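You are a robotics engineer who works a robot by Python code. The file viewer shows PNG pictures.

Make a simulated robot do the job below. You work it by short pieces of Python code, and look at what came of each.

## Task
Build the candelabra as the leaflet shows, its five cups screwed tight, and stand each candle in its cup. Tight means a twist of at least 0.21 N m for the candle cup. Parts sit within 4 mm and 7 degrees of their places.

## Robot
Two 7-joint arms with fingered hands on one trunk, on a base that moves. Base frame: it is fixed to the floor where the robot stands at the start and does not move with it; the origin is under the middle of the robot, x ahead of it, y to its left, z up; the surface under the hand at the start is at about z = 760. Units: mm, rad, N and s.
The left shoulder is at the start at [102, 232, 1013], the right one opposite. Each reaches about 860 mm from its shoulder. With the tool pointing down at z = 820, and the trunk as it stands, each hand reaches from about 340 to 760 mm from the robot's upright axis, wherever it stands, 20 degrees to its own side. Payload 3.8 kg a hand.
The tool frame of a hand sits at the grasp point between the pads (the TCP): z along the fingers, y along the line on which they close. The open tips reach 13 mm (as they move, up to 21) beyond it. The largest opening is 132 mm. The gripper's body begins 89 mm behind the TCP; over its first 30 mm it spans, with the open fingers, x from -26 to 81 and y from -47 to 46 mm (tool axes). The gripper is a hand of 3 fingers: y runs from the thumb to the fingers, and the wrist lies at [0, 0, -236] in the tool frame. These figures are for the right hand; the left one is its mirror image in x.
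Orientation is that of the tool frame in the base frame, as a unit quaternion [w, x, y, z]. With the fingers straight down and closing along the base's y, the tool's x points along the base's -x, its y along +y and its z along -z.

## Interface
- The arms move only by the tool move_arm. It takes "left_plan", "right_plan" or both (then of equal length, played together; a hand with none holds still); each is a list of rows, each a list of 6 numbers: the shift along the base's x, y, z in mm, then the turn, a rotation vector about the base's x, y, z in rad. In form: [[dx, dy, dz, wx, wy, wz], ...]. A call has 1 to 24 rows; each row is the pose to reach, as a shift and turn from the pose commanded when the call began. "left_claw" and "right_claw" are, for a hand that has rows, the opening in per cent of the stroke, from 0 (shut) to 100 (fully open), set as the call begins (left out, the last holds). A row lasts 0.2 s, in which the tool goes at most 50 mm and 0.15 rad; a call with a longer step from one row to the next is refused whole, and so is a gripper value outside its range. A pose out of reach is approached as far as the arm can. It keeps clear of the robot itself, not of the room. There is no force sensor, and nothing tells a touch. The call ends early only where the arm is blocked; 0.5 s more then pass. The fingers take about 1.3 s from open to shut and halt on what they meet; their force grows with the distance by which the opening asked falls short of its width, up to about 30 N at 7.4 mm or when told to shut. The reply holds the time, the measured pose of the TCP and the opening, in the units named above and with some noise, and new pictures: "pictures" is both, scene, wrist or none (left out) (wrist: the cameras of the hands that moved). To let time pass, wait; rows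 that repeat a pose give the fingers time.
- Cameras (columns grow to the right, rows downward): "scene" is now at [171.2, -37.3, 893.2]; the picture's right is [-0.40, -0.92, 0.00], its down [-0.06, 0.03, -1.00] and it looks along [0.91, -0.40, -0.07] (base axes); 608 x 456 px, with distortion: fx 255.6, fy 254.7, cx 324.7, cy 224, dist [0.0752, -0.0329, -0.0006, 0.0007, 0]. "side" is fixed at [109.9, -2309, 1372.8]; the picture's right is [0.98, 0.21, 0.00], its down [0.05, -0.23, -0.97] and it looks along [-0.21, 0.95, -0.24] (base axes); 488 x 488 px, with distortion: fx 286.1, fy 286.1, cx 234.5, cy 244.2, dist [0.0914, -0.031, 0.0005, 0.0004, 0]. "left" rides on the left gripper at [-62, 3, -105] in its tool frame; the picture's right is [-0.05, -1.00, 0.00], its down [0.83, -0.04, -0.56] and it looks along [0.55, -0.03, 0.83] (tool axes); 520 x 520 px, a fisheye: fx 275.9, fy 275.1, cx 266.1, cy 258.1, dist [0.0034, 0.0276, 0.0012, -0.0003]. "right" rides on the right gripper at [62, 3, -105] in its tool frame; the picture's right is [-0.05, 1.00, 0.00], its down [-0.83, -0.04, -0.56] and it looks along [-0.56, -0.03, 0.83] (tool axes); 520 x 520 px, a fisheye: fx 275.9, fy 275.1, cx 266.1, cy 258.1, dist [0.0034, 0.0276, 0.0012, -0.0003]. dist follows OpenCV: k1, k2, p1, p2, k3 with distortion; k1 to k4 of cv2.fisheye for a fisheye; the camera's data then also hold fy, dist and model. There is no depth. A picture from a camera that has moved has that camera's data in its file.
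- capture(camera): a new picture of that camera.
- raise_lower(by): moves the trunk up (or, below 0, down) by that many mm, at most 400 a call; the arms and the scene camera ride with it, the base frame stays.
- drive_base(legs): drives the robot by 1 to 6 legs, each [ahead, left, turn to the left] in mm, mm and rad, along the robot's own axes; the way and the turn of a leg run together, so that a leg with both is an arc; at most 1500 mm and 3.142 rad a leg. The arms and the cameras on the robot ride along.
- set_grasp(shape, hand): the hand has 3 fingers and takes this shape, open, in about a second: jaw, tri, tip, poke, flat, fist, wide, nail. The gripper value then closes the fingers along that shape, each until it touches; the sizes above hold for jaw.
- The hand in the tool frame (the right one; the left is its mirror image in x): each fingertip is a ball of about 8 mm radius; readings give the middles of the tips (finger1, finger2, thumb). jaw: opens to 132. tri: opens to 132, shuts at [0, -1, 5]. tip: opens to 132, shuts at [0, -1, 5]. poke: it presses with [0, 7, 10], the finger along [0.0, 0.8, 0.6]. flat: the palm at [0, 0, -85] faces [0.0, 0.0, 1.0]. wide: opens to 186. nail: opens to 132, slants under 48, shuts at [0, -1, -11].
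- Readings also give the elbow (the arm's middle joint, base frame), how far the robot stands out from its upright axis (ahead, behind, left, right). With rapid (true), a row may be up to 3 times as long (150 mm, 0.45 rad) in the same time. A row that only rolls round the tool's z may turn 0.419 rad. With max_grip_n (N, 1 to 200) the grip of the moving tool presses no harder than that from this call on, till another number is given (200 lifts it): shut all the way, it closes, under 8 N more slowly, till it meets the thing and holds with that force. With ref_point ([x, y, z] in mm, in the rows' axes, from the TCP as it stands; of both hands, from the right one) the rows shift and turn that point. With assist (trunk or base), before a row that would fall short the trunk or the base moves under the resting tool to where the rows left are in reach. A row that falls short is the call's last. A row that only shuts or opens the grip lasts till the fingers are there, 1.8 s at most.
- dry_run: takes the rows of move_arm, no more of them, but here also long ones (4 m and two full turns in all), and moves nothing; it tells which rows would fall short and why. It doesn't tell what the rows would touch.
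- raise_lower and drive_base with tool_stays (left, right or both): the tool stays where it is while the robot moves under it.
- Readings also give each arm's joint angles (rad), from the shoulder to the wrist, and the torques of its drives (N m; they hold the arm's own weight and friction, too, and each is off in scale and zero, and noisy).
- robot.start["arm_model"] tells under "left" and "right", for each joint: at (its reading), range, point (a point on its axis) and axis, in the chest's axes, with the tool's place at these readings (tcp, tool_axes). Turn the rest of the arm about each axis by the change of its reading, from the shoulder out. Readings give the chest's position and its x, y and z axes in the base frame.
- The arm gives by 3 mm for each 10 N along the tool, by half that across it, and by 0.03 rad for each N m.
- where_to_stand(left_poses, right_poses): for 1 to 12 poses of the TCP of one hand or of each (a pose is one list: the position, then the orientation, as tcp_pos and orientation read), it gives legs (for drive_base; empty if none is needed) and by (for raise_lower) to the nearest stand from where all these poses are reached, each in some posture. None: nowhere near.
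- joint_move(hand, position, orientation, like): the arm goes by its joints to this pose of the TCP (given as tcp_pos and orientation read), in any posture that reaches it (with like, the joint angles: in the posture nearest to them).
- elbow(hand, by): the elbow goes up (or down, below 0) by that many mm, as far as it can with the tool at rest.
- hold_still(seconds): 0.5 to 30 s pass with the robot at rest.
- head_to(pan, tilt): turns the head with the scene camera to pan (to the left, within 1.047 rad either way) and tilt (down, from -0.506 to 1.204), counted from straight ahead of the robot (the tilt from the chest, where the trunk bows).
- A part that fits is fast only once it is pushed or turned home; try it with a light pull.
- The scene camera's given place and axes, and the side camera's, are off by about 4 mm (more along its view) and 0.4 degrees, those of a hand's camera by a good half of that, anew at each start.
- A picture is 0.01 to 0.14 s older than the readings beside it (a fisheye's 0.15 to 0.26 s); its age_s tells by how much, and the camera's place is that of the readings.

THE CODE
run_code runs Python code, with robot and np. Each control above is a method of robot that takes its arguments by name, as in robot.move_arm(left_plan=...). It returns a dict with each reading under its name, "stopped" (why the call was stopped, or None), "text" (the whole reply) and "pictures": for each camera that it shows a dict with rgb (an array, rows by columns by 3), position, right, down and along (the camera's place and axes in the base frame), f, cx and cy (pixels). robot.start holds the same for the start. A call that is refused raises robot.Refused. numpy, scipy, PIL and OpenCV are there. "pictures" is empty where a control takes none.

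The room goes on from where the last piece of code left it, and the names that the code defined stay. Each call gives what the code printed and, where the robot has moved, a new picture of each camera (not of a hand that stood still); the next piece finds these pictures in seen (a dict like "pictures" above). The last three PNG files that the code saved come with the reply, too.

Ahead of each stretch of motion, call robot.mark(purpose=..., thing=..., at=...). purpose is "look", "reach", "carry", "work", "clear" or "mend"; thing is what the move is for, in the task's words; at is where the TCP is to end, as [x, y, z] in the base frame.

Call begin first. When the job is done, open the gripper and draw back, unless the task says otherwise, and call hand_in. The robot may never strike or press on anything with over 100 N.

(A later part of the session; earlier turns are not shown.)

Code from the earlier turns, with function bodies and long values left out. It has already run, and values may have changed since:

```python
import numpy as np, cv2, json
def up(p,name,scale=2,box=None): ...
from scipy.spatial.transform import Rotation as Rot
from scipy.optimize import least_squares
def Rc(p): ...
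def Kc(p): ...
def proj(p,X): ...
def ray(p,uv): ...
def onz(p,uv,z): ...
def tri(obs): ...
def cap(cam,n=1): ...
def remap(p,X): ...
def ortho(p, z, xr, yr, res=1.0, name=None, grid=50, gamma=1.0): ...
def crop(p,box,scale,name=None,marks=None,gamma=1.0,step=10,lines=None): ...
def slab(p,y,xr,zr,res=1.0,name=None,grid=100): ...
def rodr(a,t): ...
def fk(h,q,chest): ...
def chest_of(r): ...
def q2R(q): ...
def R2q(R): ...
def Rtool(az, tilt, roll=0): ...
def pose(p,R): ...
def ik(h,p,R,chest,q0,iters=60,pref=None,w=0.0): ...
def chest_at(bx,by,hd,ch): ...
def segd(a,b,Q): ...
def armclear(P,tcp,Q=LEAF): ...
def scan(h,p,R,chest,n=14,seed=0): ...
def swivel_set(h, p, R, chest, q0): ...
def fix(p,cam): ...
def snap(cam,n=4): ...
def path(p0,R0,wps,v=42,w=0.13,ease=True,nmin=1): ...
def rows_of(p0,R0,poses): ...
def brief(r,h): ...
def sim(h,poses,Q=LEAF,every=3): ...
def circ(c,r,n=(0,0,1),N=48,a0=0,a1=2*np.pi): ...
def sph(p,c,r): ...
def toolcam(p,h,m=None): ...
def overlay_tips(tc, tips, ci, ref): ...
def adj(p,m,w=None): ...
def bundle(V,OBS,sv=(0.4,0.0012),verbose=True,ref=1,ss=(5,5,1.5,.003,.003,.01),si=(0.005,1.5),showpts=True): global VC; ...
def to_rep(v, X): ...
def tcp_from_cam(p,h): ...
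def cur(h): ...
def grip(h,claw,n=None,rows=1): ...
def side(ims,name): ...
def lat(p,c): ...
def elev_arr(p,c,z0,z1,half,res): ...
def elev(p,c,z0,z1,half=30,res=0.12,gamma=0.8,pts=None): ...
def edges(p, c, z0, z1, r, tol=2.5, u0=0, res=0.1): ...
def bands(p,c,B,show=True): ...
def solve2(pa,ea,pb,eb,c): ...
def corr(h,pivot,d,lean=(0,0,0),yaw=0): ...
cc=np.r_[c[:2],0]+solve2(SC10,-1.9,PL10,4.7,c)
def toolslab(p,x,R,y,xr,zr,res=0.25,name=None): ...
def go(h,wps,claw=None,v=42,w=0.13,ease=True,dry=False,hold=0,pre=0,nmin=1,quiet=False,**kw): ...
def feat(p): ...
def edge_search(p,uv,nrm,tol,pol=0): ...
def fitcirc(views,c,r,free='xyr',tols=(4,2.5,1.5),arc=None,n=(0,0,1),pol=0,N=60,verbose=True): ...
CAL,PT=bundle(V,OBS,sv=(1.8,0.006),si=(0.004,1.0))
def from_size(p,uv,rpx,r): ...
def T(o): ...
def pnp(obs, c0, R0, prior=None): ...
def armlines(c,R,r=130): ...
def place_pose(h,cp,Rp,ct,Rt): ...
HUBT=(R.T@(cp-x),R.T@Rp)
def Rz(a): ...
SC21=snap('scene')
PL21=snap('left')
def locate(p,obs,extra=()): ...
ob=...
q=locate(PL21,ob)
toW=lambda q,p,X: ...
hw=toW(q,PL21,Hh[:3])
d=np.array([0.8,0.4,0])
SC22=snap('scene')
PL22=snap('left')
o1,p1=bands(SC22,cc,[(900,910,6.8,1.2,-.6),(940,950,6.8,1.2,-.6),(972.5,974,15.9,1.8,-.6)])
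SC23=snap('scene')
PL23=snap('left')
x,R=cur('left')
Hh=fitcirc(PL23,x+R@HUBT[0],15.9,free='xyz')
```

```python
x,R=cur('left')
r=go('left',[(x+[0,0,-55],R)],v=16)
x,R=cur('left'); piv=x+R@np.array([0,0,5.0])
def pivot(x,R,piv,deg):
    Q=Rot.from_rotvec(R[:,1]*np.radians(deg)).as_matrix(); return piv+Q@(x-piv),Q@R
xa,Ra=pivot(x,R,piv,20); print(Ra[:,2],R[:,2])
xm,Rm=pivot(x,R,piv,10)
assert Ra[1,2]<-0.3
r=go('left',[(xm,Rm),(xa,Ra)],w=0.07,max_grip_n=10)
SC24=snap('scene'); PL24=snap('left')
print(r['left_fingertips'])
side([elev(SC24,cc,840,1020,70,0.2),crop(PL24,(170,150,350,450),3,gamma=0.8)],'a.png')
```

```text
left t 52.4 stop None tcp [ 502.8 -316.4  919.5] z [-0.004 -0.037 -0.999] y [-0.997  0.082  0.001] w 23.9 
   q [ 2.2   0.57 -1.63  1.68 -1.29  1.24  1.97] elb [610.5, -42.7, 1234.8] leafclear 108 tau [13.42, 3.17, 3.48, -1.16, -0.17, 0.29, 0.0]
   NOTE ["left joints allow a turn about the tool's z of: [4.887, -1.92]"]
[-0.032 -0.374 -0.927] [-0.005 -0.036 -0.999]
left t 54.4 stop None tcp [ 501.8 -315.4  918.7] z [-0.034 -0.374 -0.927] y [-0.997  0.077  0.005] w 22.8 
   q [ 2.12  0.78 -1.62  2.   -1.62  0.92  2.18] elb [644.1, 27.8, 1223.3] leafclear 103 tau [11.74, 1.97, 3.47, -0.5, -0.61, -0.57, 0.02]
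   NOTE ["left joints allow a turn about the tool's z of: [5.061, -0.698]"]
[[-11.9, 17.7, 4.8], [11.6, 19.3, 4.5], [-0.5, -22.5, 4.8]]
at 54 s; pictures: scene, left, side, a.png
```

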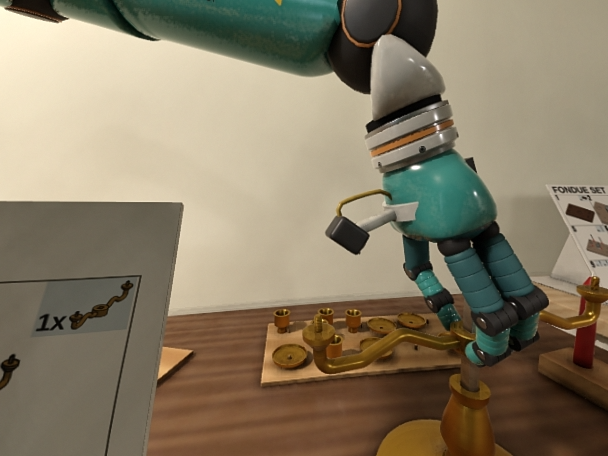

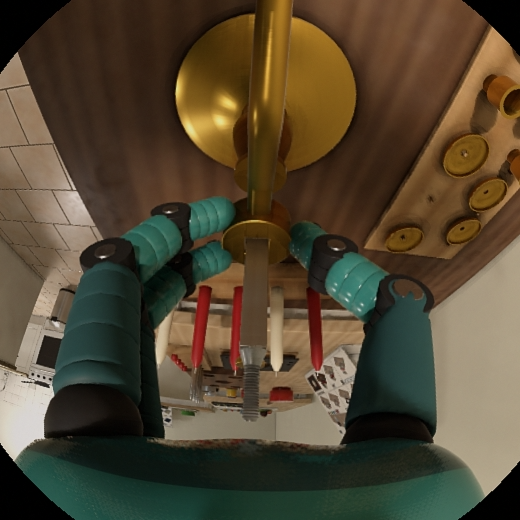

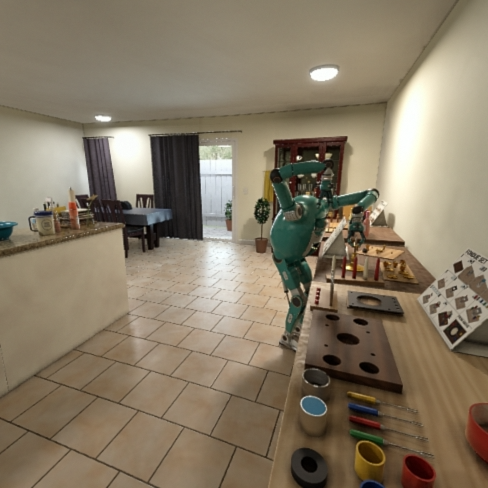

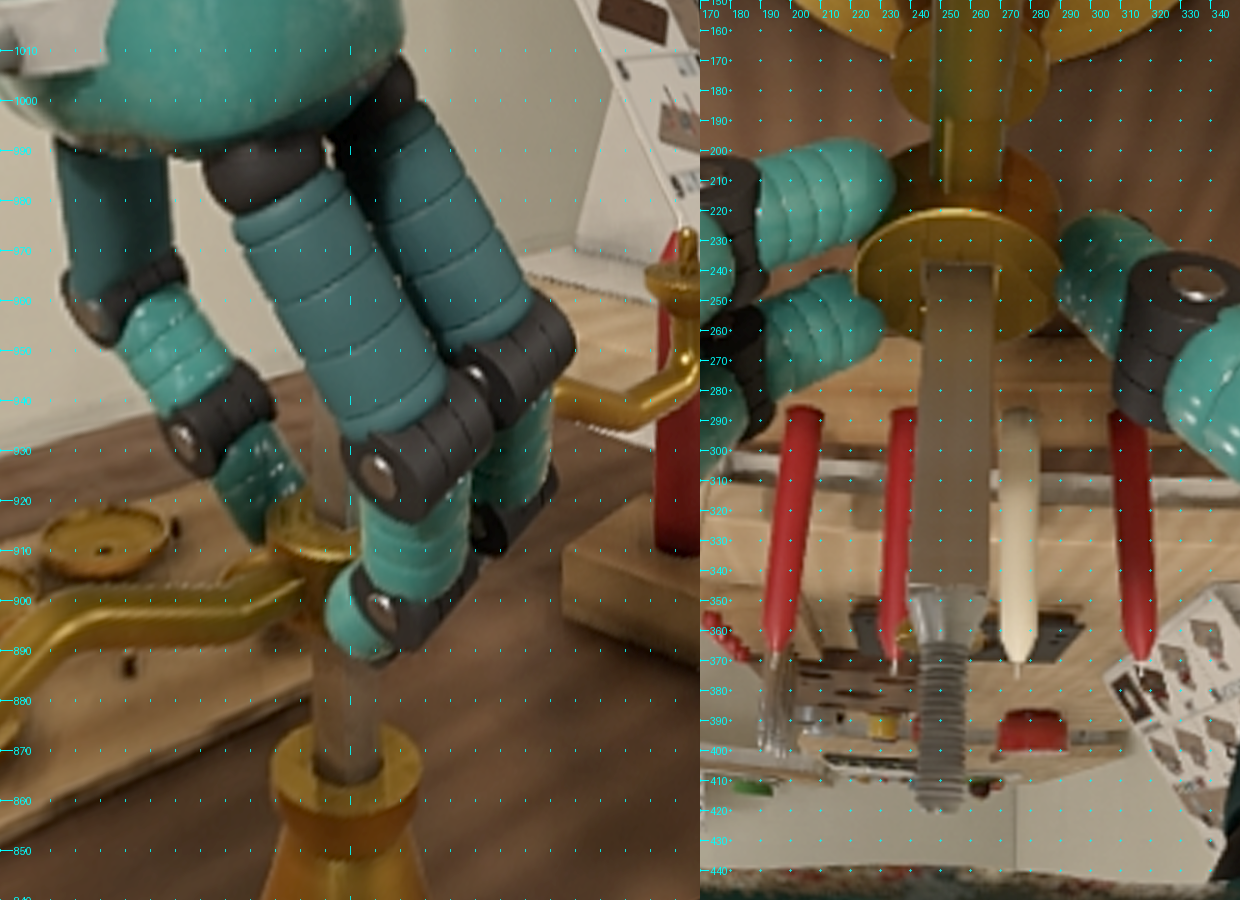

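```python
x,R=cur('left')
r=go('left',[(x+[0,0,-31.5],R)],v=12)
PL25=snap('left')
RB=Rtool(-96.5,22,180)
gb=np.r_[PT['ball'][:2],782]-5*RB[:,2]-3*RB[:,1]
x,R=cur('left')
robot.mark(purpose="clear",thing="long arm",at=(x-55*R[:,2]).tolist())
r=go('left',[(x-55*R[:,2],R)],claw=42,pre=2,v=30)
PL26=snap('left'); SC26=snap('scene')
robot.mark(purpose="reach",thing="black ball",at=gb.tolist())
W=[((570,-210,990),RB),((665,10,950),RB),(gb-75*RB[:,2],RB)]
ps=go('left',W,dry=True)
side([crop(PL25,(170,150,350,450),3,gamma=0.8),crop(PL26,(170,50,350,350),3,gamma=0.8),elev(SC26,cc,840,1020,70,0.2)],'a.png')
```

```text
left t 55.5 stop None tcp [ 501.6 -314.6  889.1] z [-0.034 -0.374 -0.927] y [-0.997  0.077  0.005] w 22.6 
   q [ 2.11  0.76 -1.68  2.   -1.68  0.88  2.22] elb [647.6, 18.7, 1209.9] leafclear 95 tau [11.73, 2.05, 3.69, -0.84, -0.72, -0.64, -0.05]
   NOTE ["left joints allow a turn about the tool's z of: [5.236, -0.698]"]
left t 58.0 stop None tcp [ 506.4 -296.2  937. ] z [-0.036 -0.375 -0.926] y [-0.997  0.08   0.006] w 55.1 
   q [ 2.19  0.86 -1.64  2.07 -1.56  0.91  2.17] elb [641.7, 48.1, 1245.2] leafclear 107 tau [11.27, 1.64, 3.24, -0.94, -0.42, -0.27, 0.0]
   NOTE ["left joints allow a turn about the tool's z of: [5.061, -2.443]"]
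0 [ 517. -283.  949.] [ 2.2   0.93 -1.63  2.09 -1.52  0.92  2.11] elb [ 646.   67. 1250.] clr 104 err 0.0 0.0
3 [ 579. -195.  990.] [ 2.19  1.29 -1.6   2.18 -1.33  1.    1.76] elb [ 642.  184. 1256.] clr 99 err 0.0 0.0
6 [635. -92. 977.] [ 2.1   1.64 -1.62  2.22 -1.24  1.03  1.39] elb [ 605.  289. 1237.] clr 112 err 0.0 0.0
9 [665.  17. 947.] [ 1.99  1.95 -1.69  2.22 -1.17  1.03  1.  ] elb [ 541.  366. 1223.] clr 116 err 0.0 0.0
12 [662. 104. 870.] [ 1.84  2.11 -1.89  2.2  -1.19  0.85  0.67] elb [ 496.  397. 1218.] clr 114 err 0.0 0.0
13 [660. 115. 856.] [ 1.82  2.12 -1.92  2.19 -1.19  0.81  0.62] elb [ 494.  398. 1218.] clr 107 err 0.0 0.0
14 rows every row is in reach
at 58 s; pictures: scene, left, side, a.png
```

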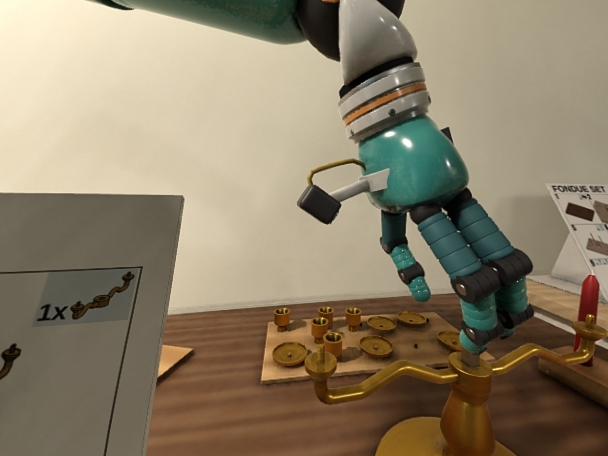

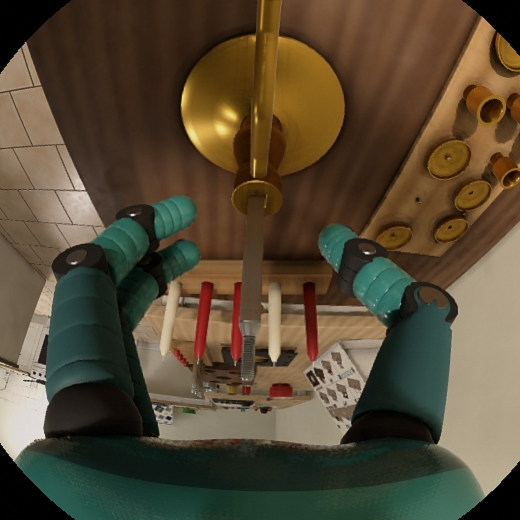

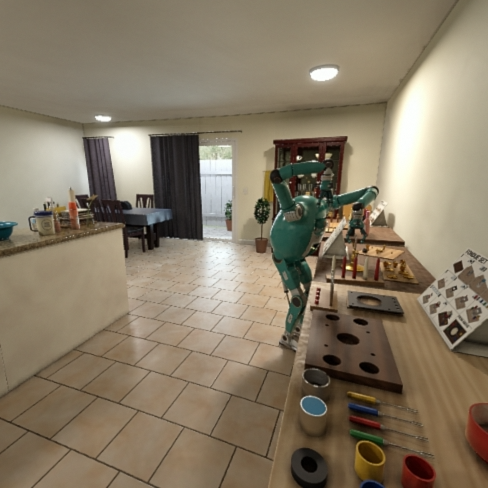

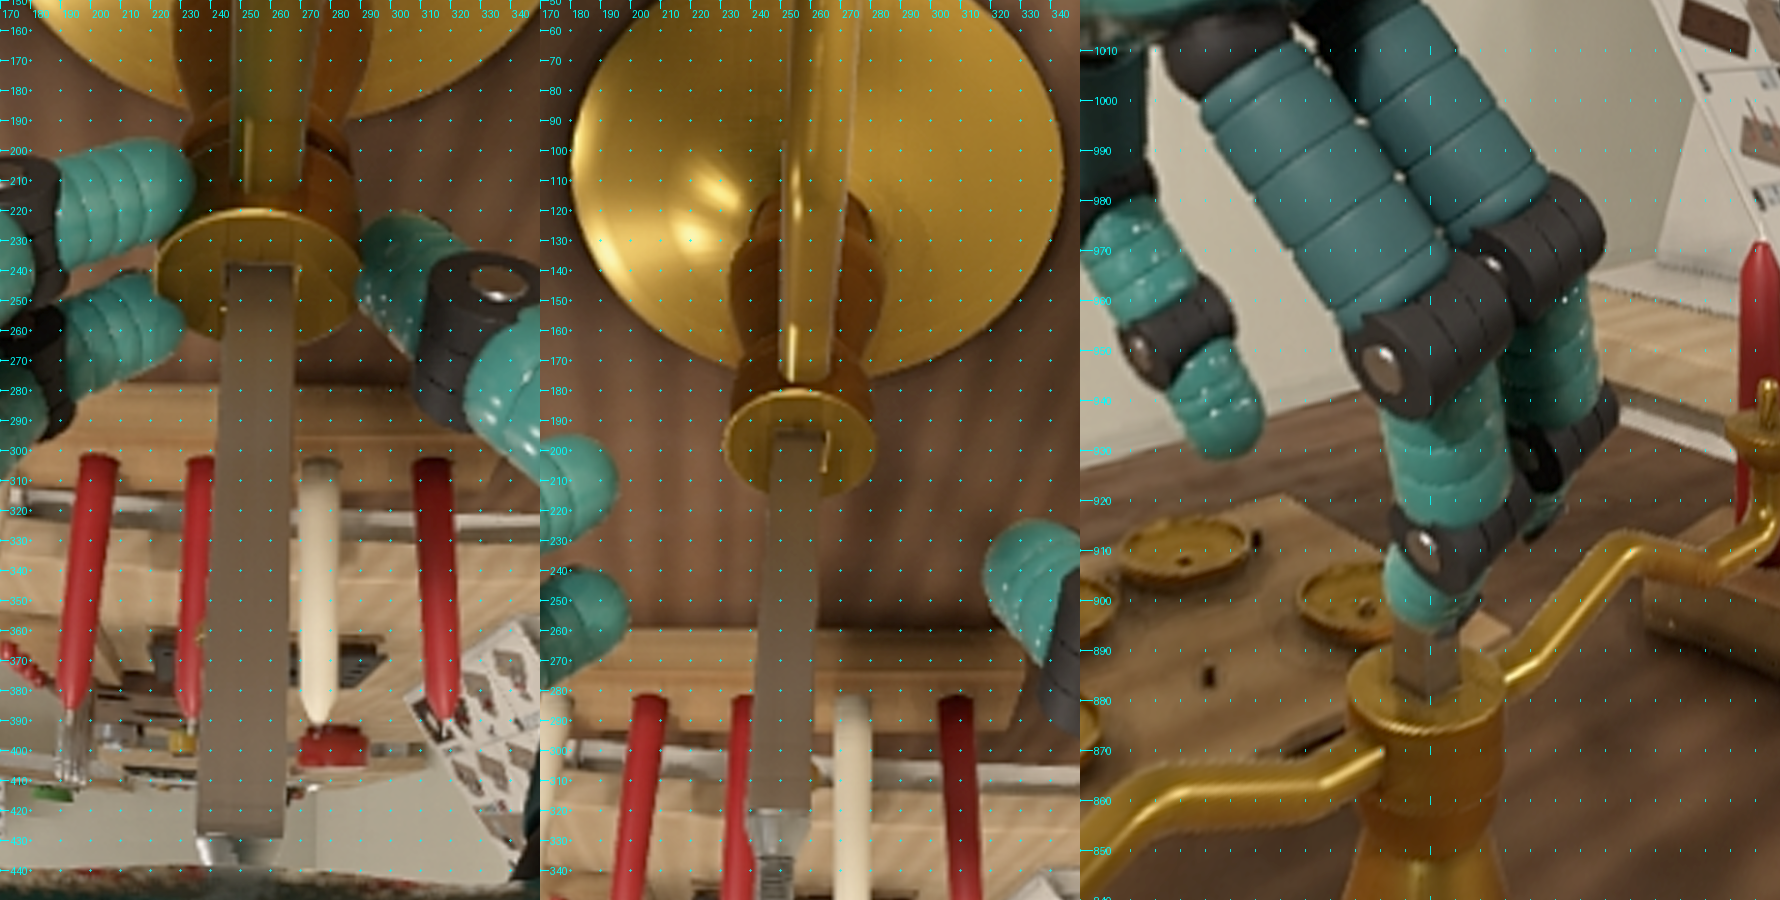

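```python
r=go('left',W,claw=50)
PL27=snap('left')
Bt=fitcirc(PL27,PT['ball'],7.3,free='xyr',tols=(8,5,3,2),pol=1)
crop(PL27,(130,90,390,310),5,'a.png',gamma=0.6,lines=[circ(Bt[:3],Bt[3]),(sph(PL27,Bt[:3]-[0,0,17],20),1)])
```

```text
left t 61.3 stop None tcp [659.1 118.3 860.4] z [-0.039 -0.376 -0.926] y [-0.993  0.116 -0.005] w 65.1 
   q [ 1.8   2.14 -1.89  2.2  -1.18  0.82  0.62] elb [486.3, 402.0, 1218.3] leafclear 107 tau [0.55, 0.55, 2.65, 0.18, -0.04, -0.08, 0.04]
   NOTE ["left joints allow a turn about the tool's z of: [3.665, -2.443]"]
circle [653.1   86.18 800.29   7.3 ] med res 0.07
at 61 s; pictures: scene, left, side, a.png
```

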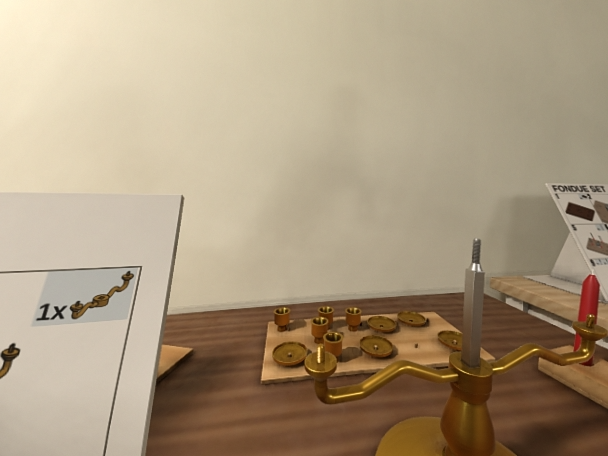

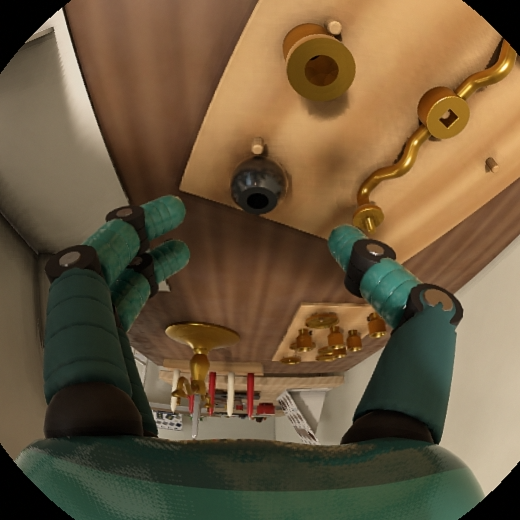

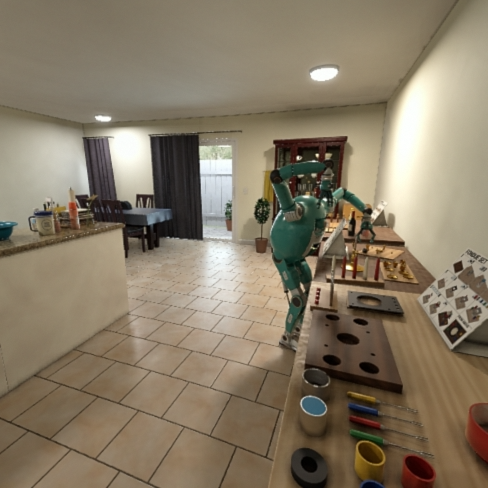

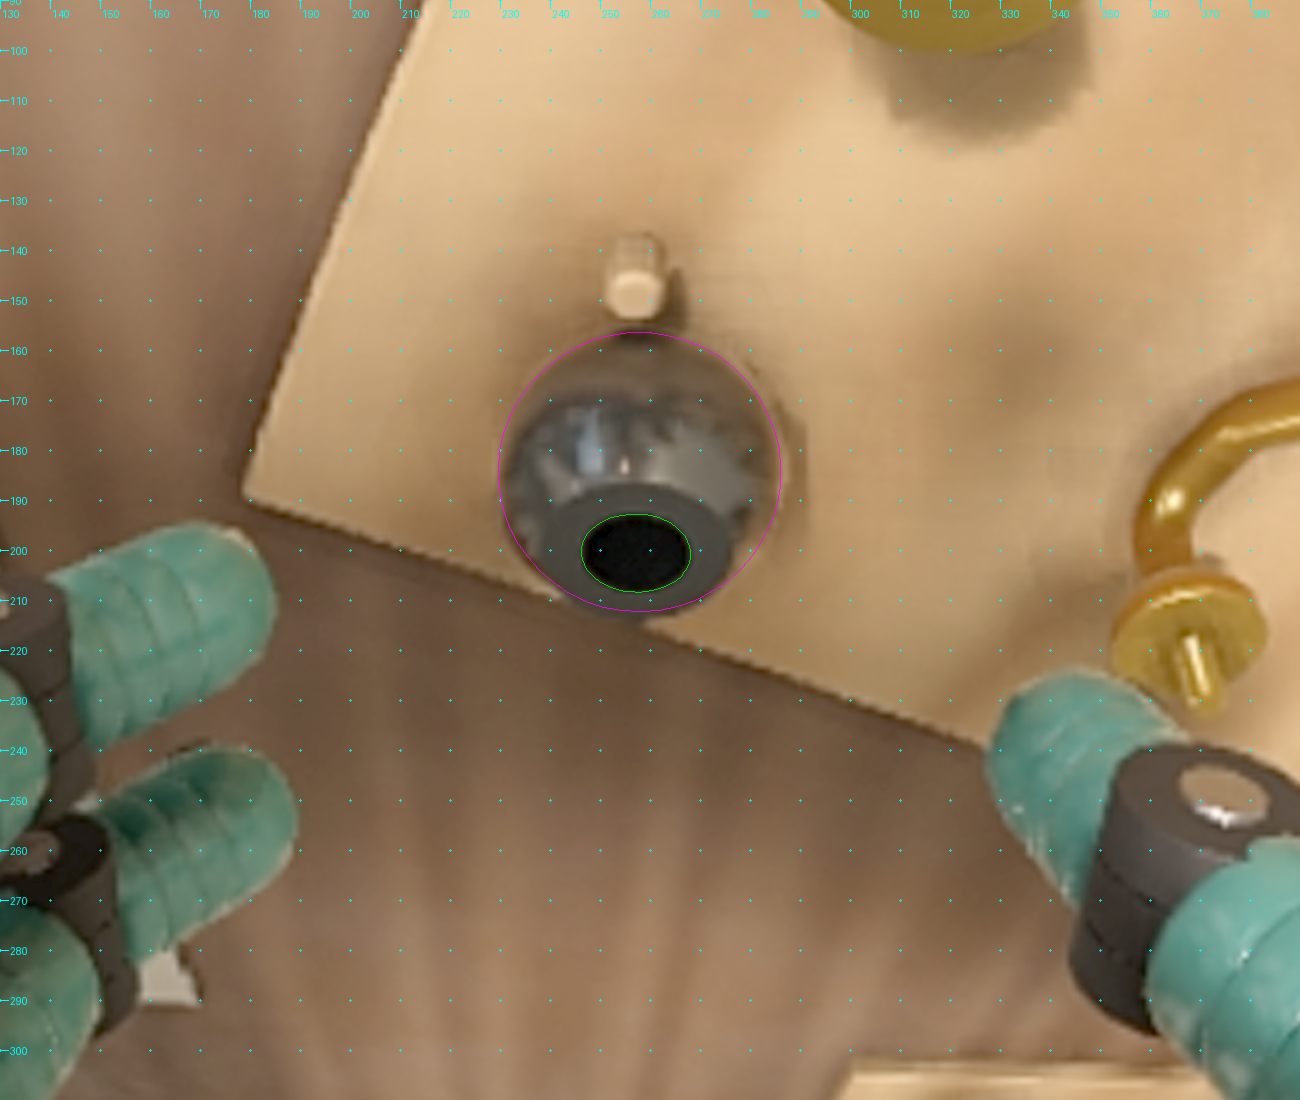

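```python
bc=Bt[:3]-[0,0,17]
gb=bc-[0,0,1]-5*RB[:,2]-3.3*RB[:,1]
r=go('left',[(gb,RB)],v=26)
PL28=snap('left'); x,R=cur('left')
B2=fitcirc(PL28,Bt[:3],7.3,free='xyz',tols=(8,5,3,2),pol=1); t_=(B2[:3]-[0,0,17]-x)@R; print('ball centre in tool',t_)
crop(PL28,(160,150,360,330),5,'a.png',gamma=0.6,lines=[circ(B2[:3],B2[3]),(sph(PL28,B2[:3]-[0,0,17],20),1)])
```

```text
left t 62.8 stop None tcp [655.5  87.9 788. ] z [-0.048 -0.371 -0.927] y [-0.993  0.116  0.005] w 65.0 
   q [ 1.67  1.9  -1.97  2.16 -1.32  0.56  0.75] elb [550.6, 364.9, 1201.8] leafclear 96 tau [1.41, 1.3, 0.94, 0.68, -0.21, -0.1, -0.02]
   NOTE ["left joints allow a turn about the tool's z of: [3.665, -2.269]"]
circle [651.77  84.96 801.38   7.3 ] med res 0.11
ball centre in tool [0.235 2.311 1.886]
at 63 s; pictures: scene, left, side, a.png
```

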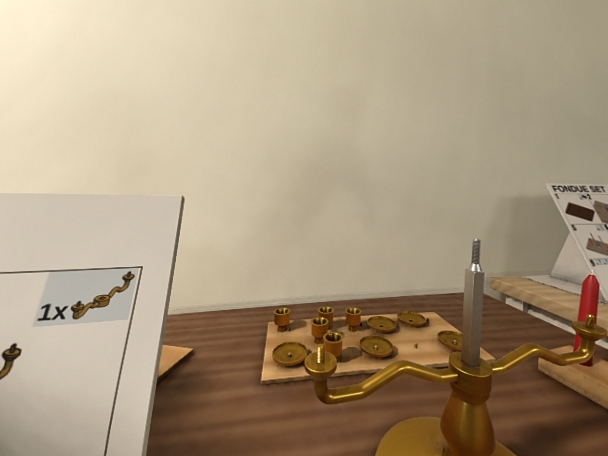

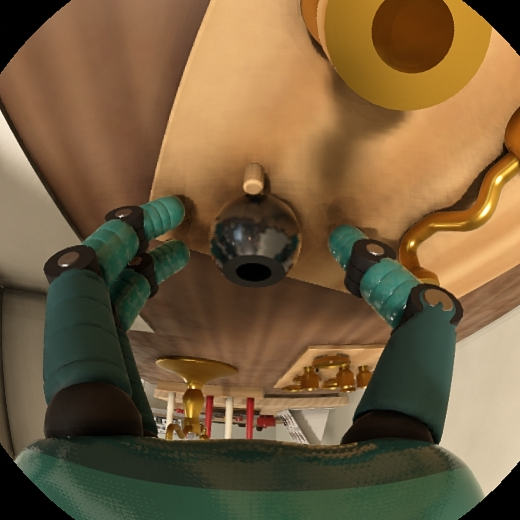

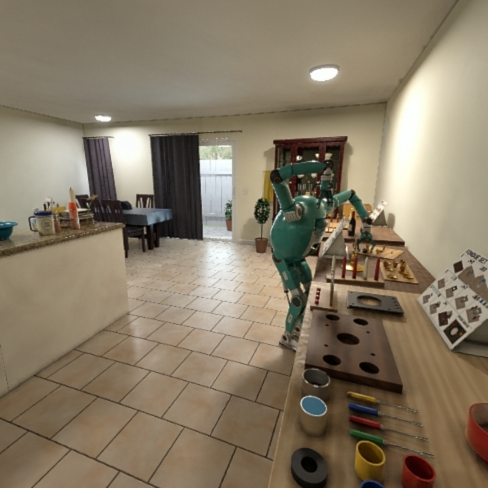

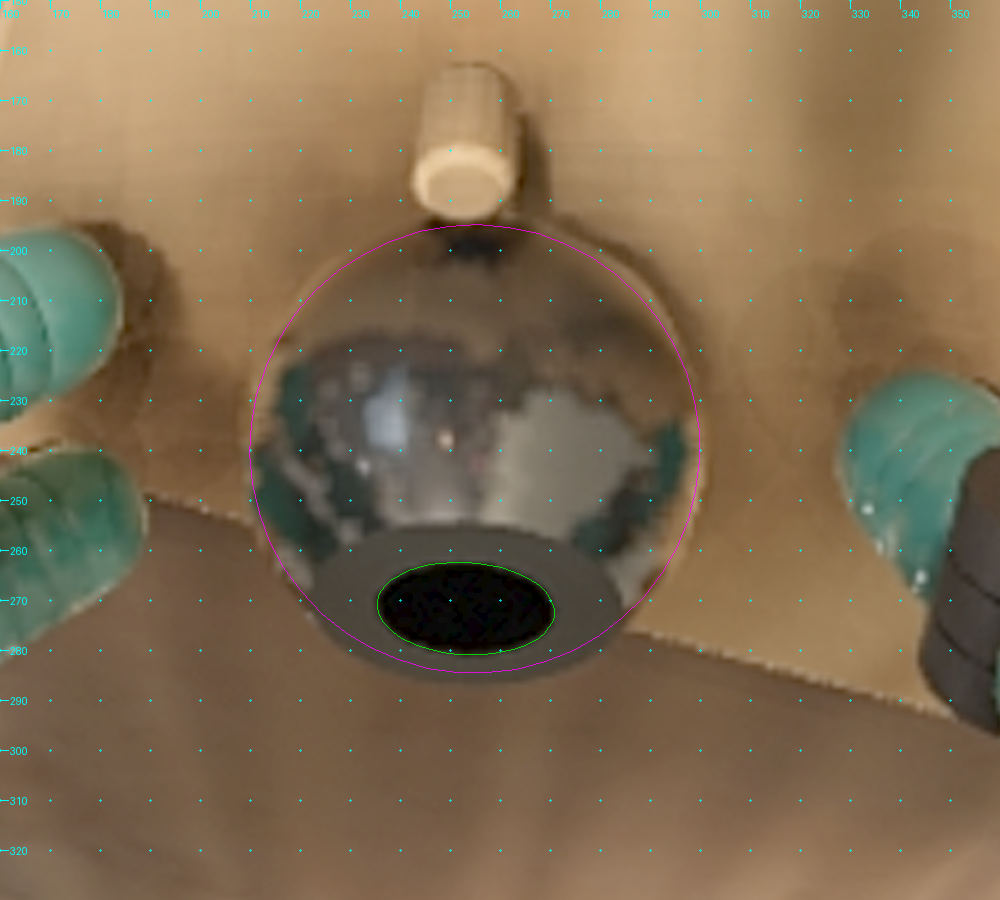

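```python
r=grip('left',0,18)
PL29=snap('left'); x,R=cur('left')
B2=fitcirc(PL29,B2[:3],7.3,free='xyz',tols=(5,3,2),pol=1); BT=(B2[:3]-x)@R; print('ball top in tool',BT)
robot.mark(purpose="carry",thing="black ball",at=[503,-315,904])
W=[(x+[0,0,50],R),((655,0,965),R),((575,-215,1026),R),(np.array([500,-316.8,1037])-R@BT,R)]
r=go('left',W,v=38)
SC30=snap('scene'); PL30=snap('left'); x,R=cur('left')
B3=fitcirc(PL30,x+R@BT,7.3,free='xyz',tols=(5,3,2),pol=1); print((B3[:3]-x)@R)
side([elev(SC30,cc,935,1060,32,0.1),elev(PL30,cc,900,1060,32,0.128),crop(PL30,(190,130,320,310),4,gamma=0.6,lines=[circ(B3[:3],7.3),circ(B3[:3],12.7)])],'a.png')
```

```text
left t 64.9 stop None tcp [655.   86.1 785.6] z [-0.047 -0.371 -0.927] y [-0.994  0.113  0.005] w 32.0 
   q [ 1.67  1.9  -1.97  2.16 -1.32  0.56  0.75] elb [549.0, 367.0, 1204.6] leafclear 96 tau [1.21, 2.85, 1.07, 0.39, -0.47, -0.23, -0.05]
   NOTE ["left joints allow a turn about the tool's z of: [3.665, -2.269]"]
   tips [[-12.6, 28.9, 4.1], [12.1, 22.1, 4.9], [-0.2, -19.3, 2.4]]
circle [652.15 102.56 811.08   7.3 ] med res 0.3
ball top in tool [ -5.799   4.091 -31.225]
left t 68.7 stop None tcp [ 505.9 -335.  1008.9] z [-0.046 -0.37  -0.928] y [-0.993  0.114  0.004] w 30.5 
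   q [ 2.32  0.8  -1.56  1.88 -1.31  1.02  1.98] elb [626.0, 26.2, 1277.4] leafclear 115 tau [11.07, 1.82, 3.13, -1.47, -0.38, -0.42, 0.04]
   NOTE ["left joints allow a turn about the tool's z of: [4.887, -1.92]"]
circle [ 504.38 -302.97 1044.22    7.3 ] med res 0.23
[-16.18    4.186 -43.625]
at 69 s; pictures: scene, left, side, a.png
```

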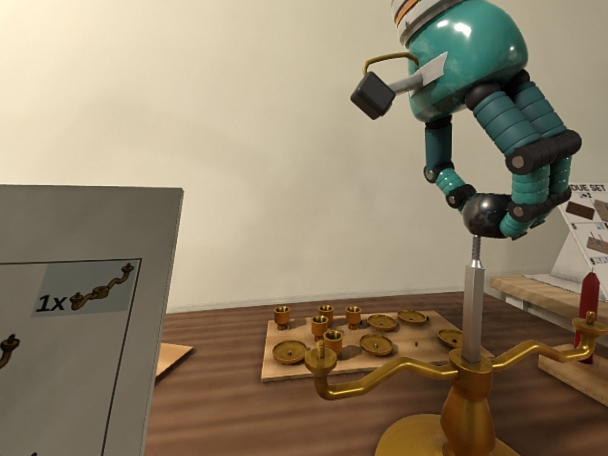

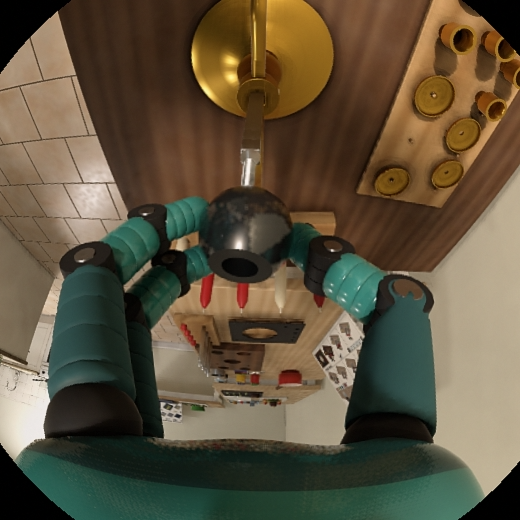

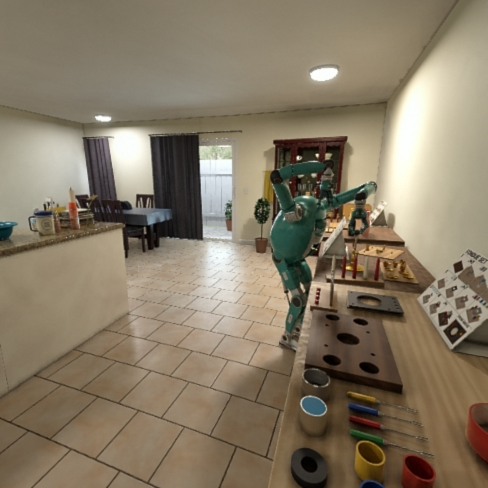

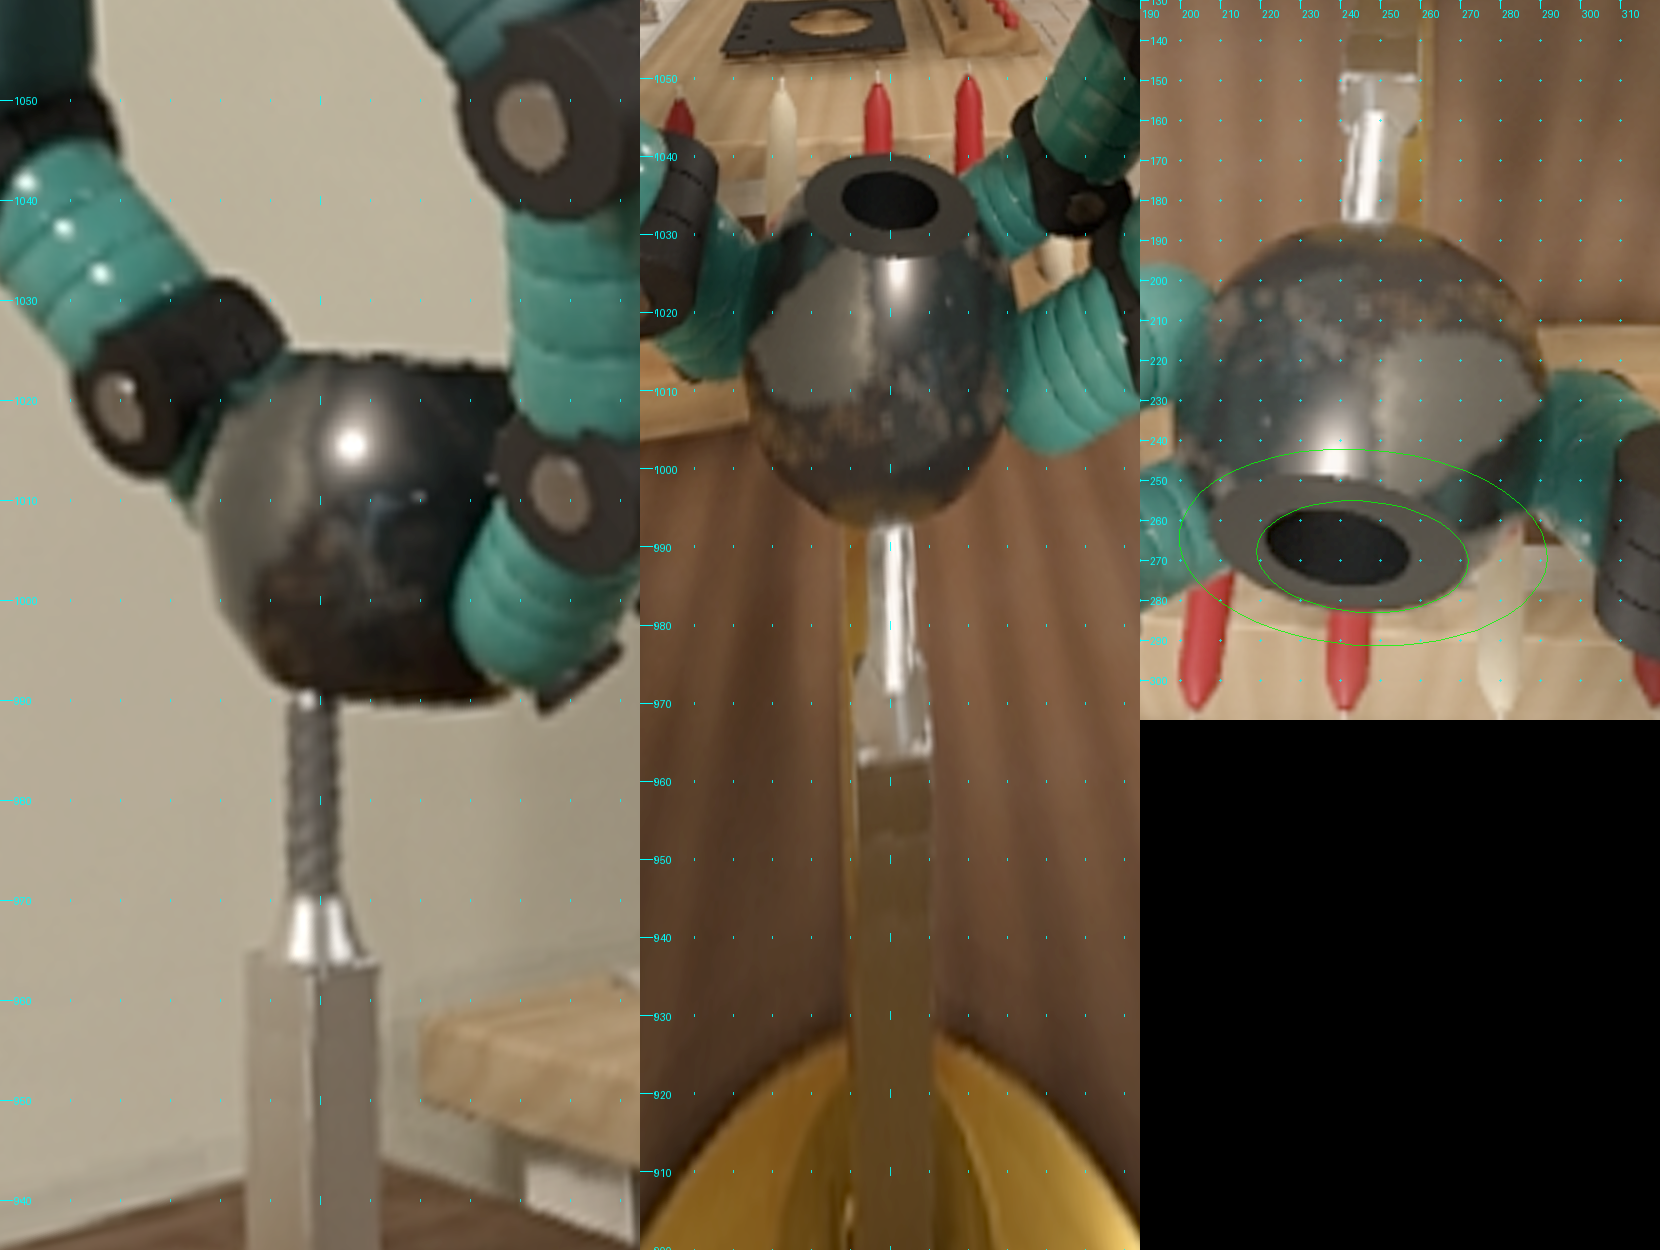

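```python
def fitring(p,c,n,radii,tols=(3,2,1.5),pols=None,N=60,free_r=(),verbose=True,extra=None,zoff=None,arcs=None):
    # concentric circles with a free normal; returns centre, normal, radii
    c=np.array(c,float); n=np.array(n,float); radii=np.array(radii,float); pols=pols or [0]*len(radii); zoff=zoff or [0]*len(radii)
    arcs=arcs or [None]*len(radii); A=[(0,2*np.pi*(1-1/N)) if a is None else np.radians(a) for a in arcs]
    P=np.r_[c,n[:2]/n[2],radii[list(free_r)]]
    def un(P):
        nn=np.r_[P[3:5],1]; nn/=np.linalg.norm(nn); rr=radii.copy(); rr[list(free_r)]=P[5:]; return P[:3],nn,rr
    for tol in tols:
        c,nn,rr=un(P); E=[]
        for r_,pol,zo,(a0,a1) in zip(rr,pols,zoff,A):
            uv=proj(p,circ(c+zo*nn,r_,nn,N,a0,a1)); tg=proj(p,circ(c+zo*nn,r_,nn,N,a0+.01,a1+.01))-uv; tg/=np.linalg.norm(tg,axis=1,keepdims=True); nr=np.stack([tg[:,1],-tg[:,0]],1)
            nr*=np.sign(((uv-proj(p,c+zo*nn))*nr).sum(1))[:,None]; e,w=edge_search(p,uv,nr,tol,pol); E.append((e,nr,np.minimum(w/np.median(w),1.3)))
        def res(P):
            c,nn,rr=un(P); return np.concatenate([((proj(p,circ(c+zo*nn,r_,nn,N,a0,a1))-e)*nr).sum(1)*w for r_,zo,(a0,a1),(e,nr,w) in zip(rr,zoff,A,E)])
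        so=least_squares(res,P,loss='cauchy',f_scale=0.35); P=so.x
    c,nn,rr=un(P)
    if verbose: print('ring',c.round(2),'n',nn.round(3),'r',rr.round(2),'med res',np.median(np.abs(so.fun)).round(2))
    return c,nn,rr
h0=from_size(PL30,(239.5,266.8),18,7.3)
bt,bn,br=fitring(PL30,h0,(0,0,1),[7.3,13],pols=[1,0],free_r=(1,))
print('tool',(bt-x)@R,'bottom',bt-34.5*bn)
a,b,c_=fitring(PL28,from_size(PL28,(253,271.5),17.6,7.3),(0,0,1),[7.3,13],pols=[1,0],free_r=(1,))
L=[circ(bt,7.3,bn),circ(bt,br[1],bn),circ(bt-34.5*bn,br[1],bn)]
side([crop(PL30,(190,170,310,300),6,gamma=0.6,lines=L+[sph(PL30,bt-17.25*bn,20.3)]),crop(PL29,(190,170,310,300),6,gamma=0.6)],'a.png')
crop(SC30,(440,175,540,275),9,'b.png',lines=L+[sph(SC30,bt-17.25*bn,20.3)],gamma=0.7)
```

```text
ring [ 497.57 -329.25 1026.47] n [-0.084 -0.018  0.996] r [ 7.3  12.95] med res 0.11
tool [  2.114   7.881 -17.099] bottom [ 500.449 -328.631  992.097]
ring [651.82  85.2  801.52] n [ 0.003 -0.004  1.   ] r [ 7.3  12.92] med res 0.11
at 69 s; pictures: a.png, b.png
```

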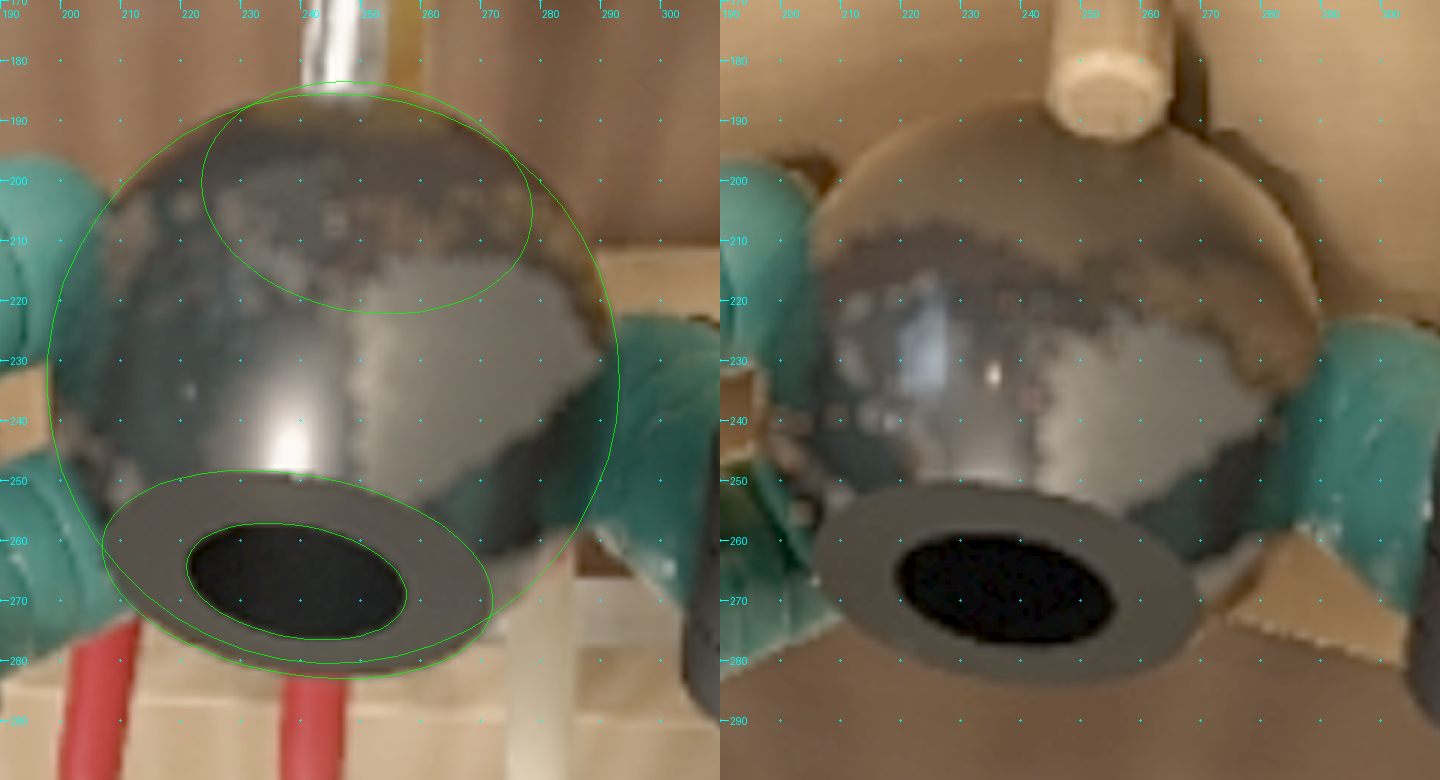

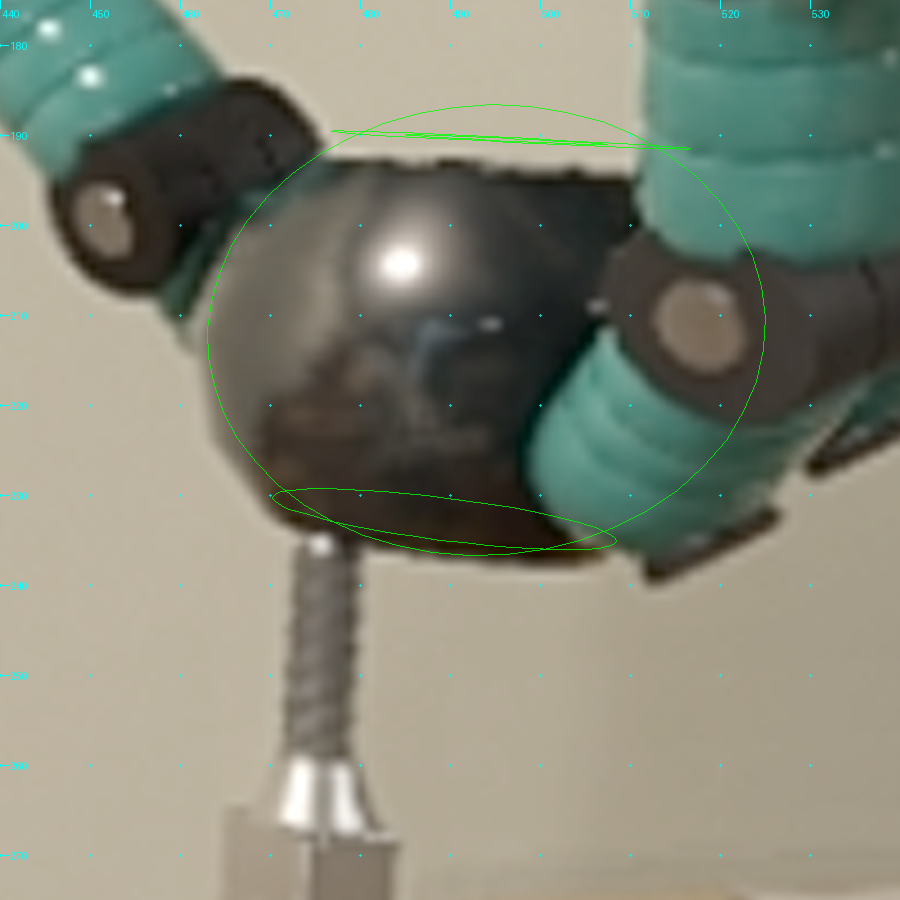

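```python
robot.mark(purpose="mend",thing="black ball",at=[503,-320,1018])
x,R=cur('left'); bb=bt-34.5*bn
xa,Ra=corr('left',bb,np.array([499.6,-315.6,999])-bb,lean=bn/bn[2])
r=go('left',[(x+[0,0,8],R),(xa,Ra)],v=8,w=0.04,ease=False)
SC31=snap('scene'); PL31=snap('left'); x1,R1_=cur('left')
bt,bn,br=fitring(PL31,x1+R1_@((bt-x)@R),(0,0,1),[7.3,12.95],pols=[1,0]); print((bt-x1)@R1_)
o2,p2=bands(PL31,cc,[(900,910,5.1,1.5,.5),(940,950,5.1,1.5,.5),(978,985,2.9,1.5,.3)])
print('ball lat L',(bt-34.5*bn-cc)@lat(PL31,cc),'lat S',(bt-34.5*bn-cc)@lat(SC31,cc),(bt-17*bn-cc)@lat(SC31,cc))
side([elev(SC31,cc,955,1050,28,0.1),elev(PL31,cc,890,1070,28,0.19,pts=p2),crop(PL31,(190,130,320,310),4,gamma=0.6,lines=[circ(bt,7.3,bn),circ(bt,12.95,bn)])],'a.png')
```

```text
left t 69.9 stop None tcp [ 506.2 -319.  1017.5] z [-0.122 -0.39  -0.913] y [-0.99   0.115  0.083] w 30.2 
   q [ 2.28  0.88 -1.52  1.91 -1.25  1.    1.94] elb [634.0, 52.6, 1270.3] leafclear 112 tau [11.79, 1.62, 3.63, -1.69, -0.15, -0.34, -0.06]
   NOTE ["left joints allow a turn about the tool's z of: [4.887, -1.92]"]
ring [ 501.21 -315.84 1033.36] n [0.004 0.001 1.   ] r [ 7.3  12.95] med res 0.09
[  2.059   7.561 -17.155]
left lat [-0.97  0.24  0.  ] z905:0.34(r6.6) z945:-1.11(r5.1) z982:-0.55(r2.0)
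ball lat L -0.849797047258836 lat S -1.2812922962986981 -1.3434901878600896
at 70 s; pictures: scene, left, side, a.png
```

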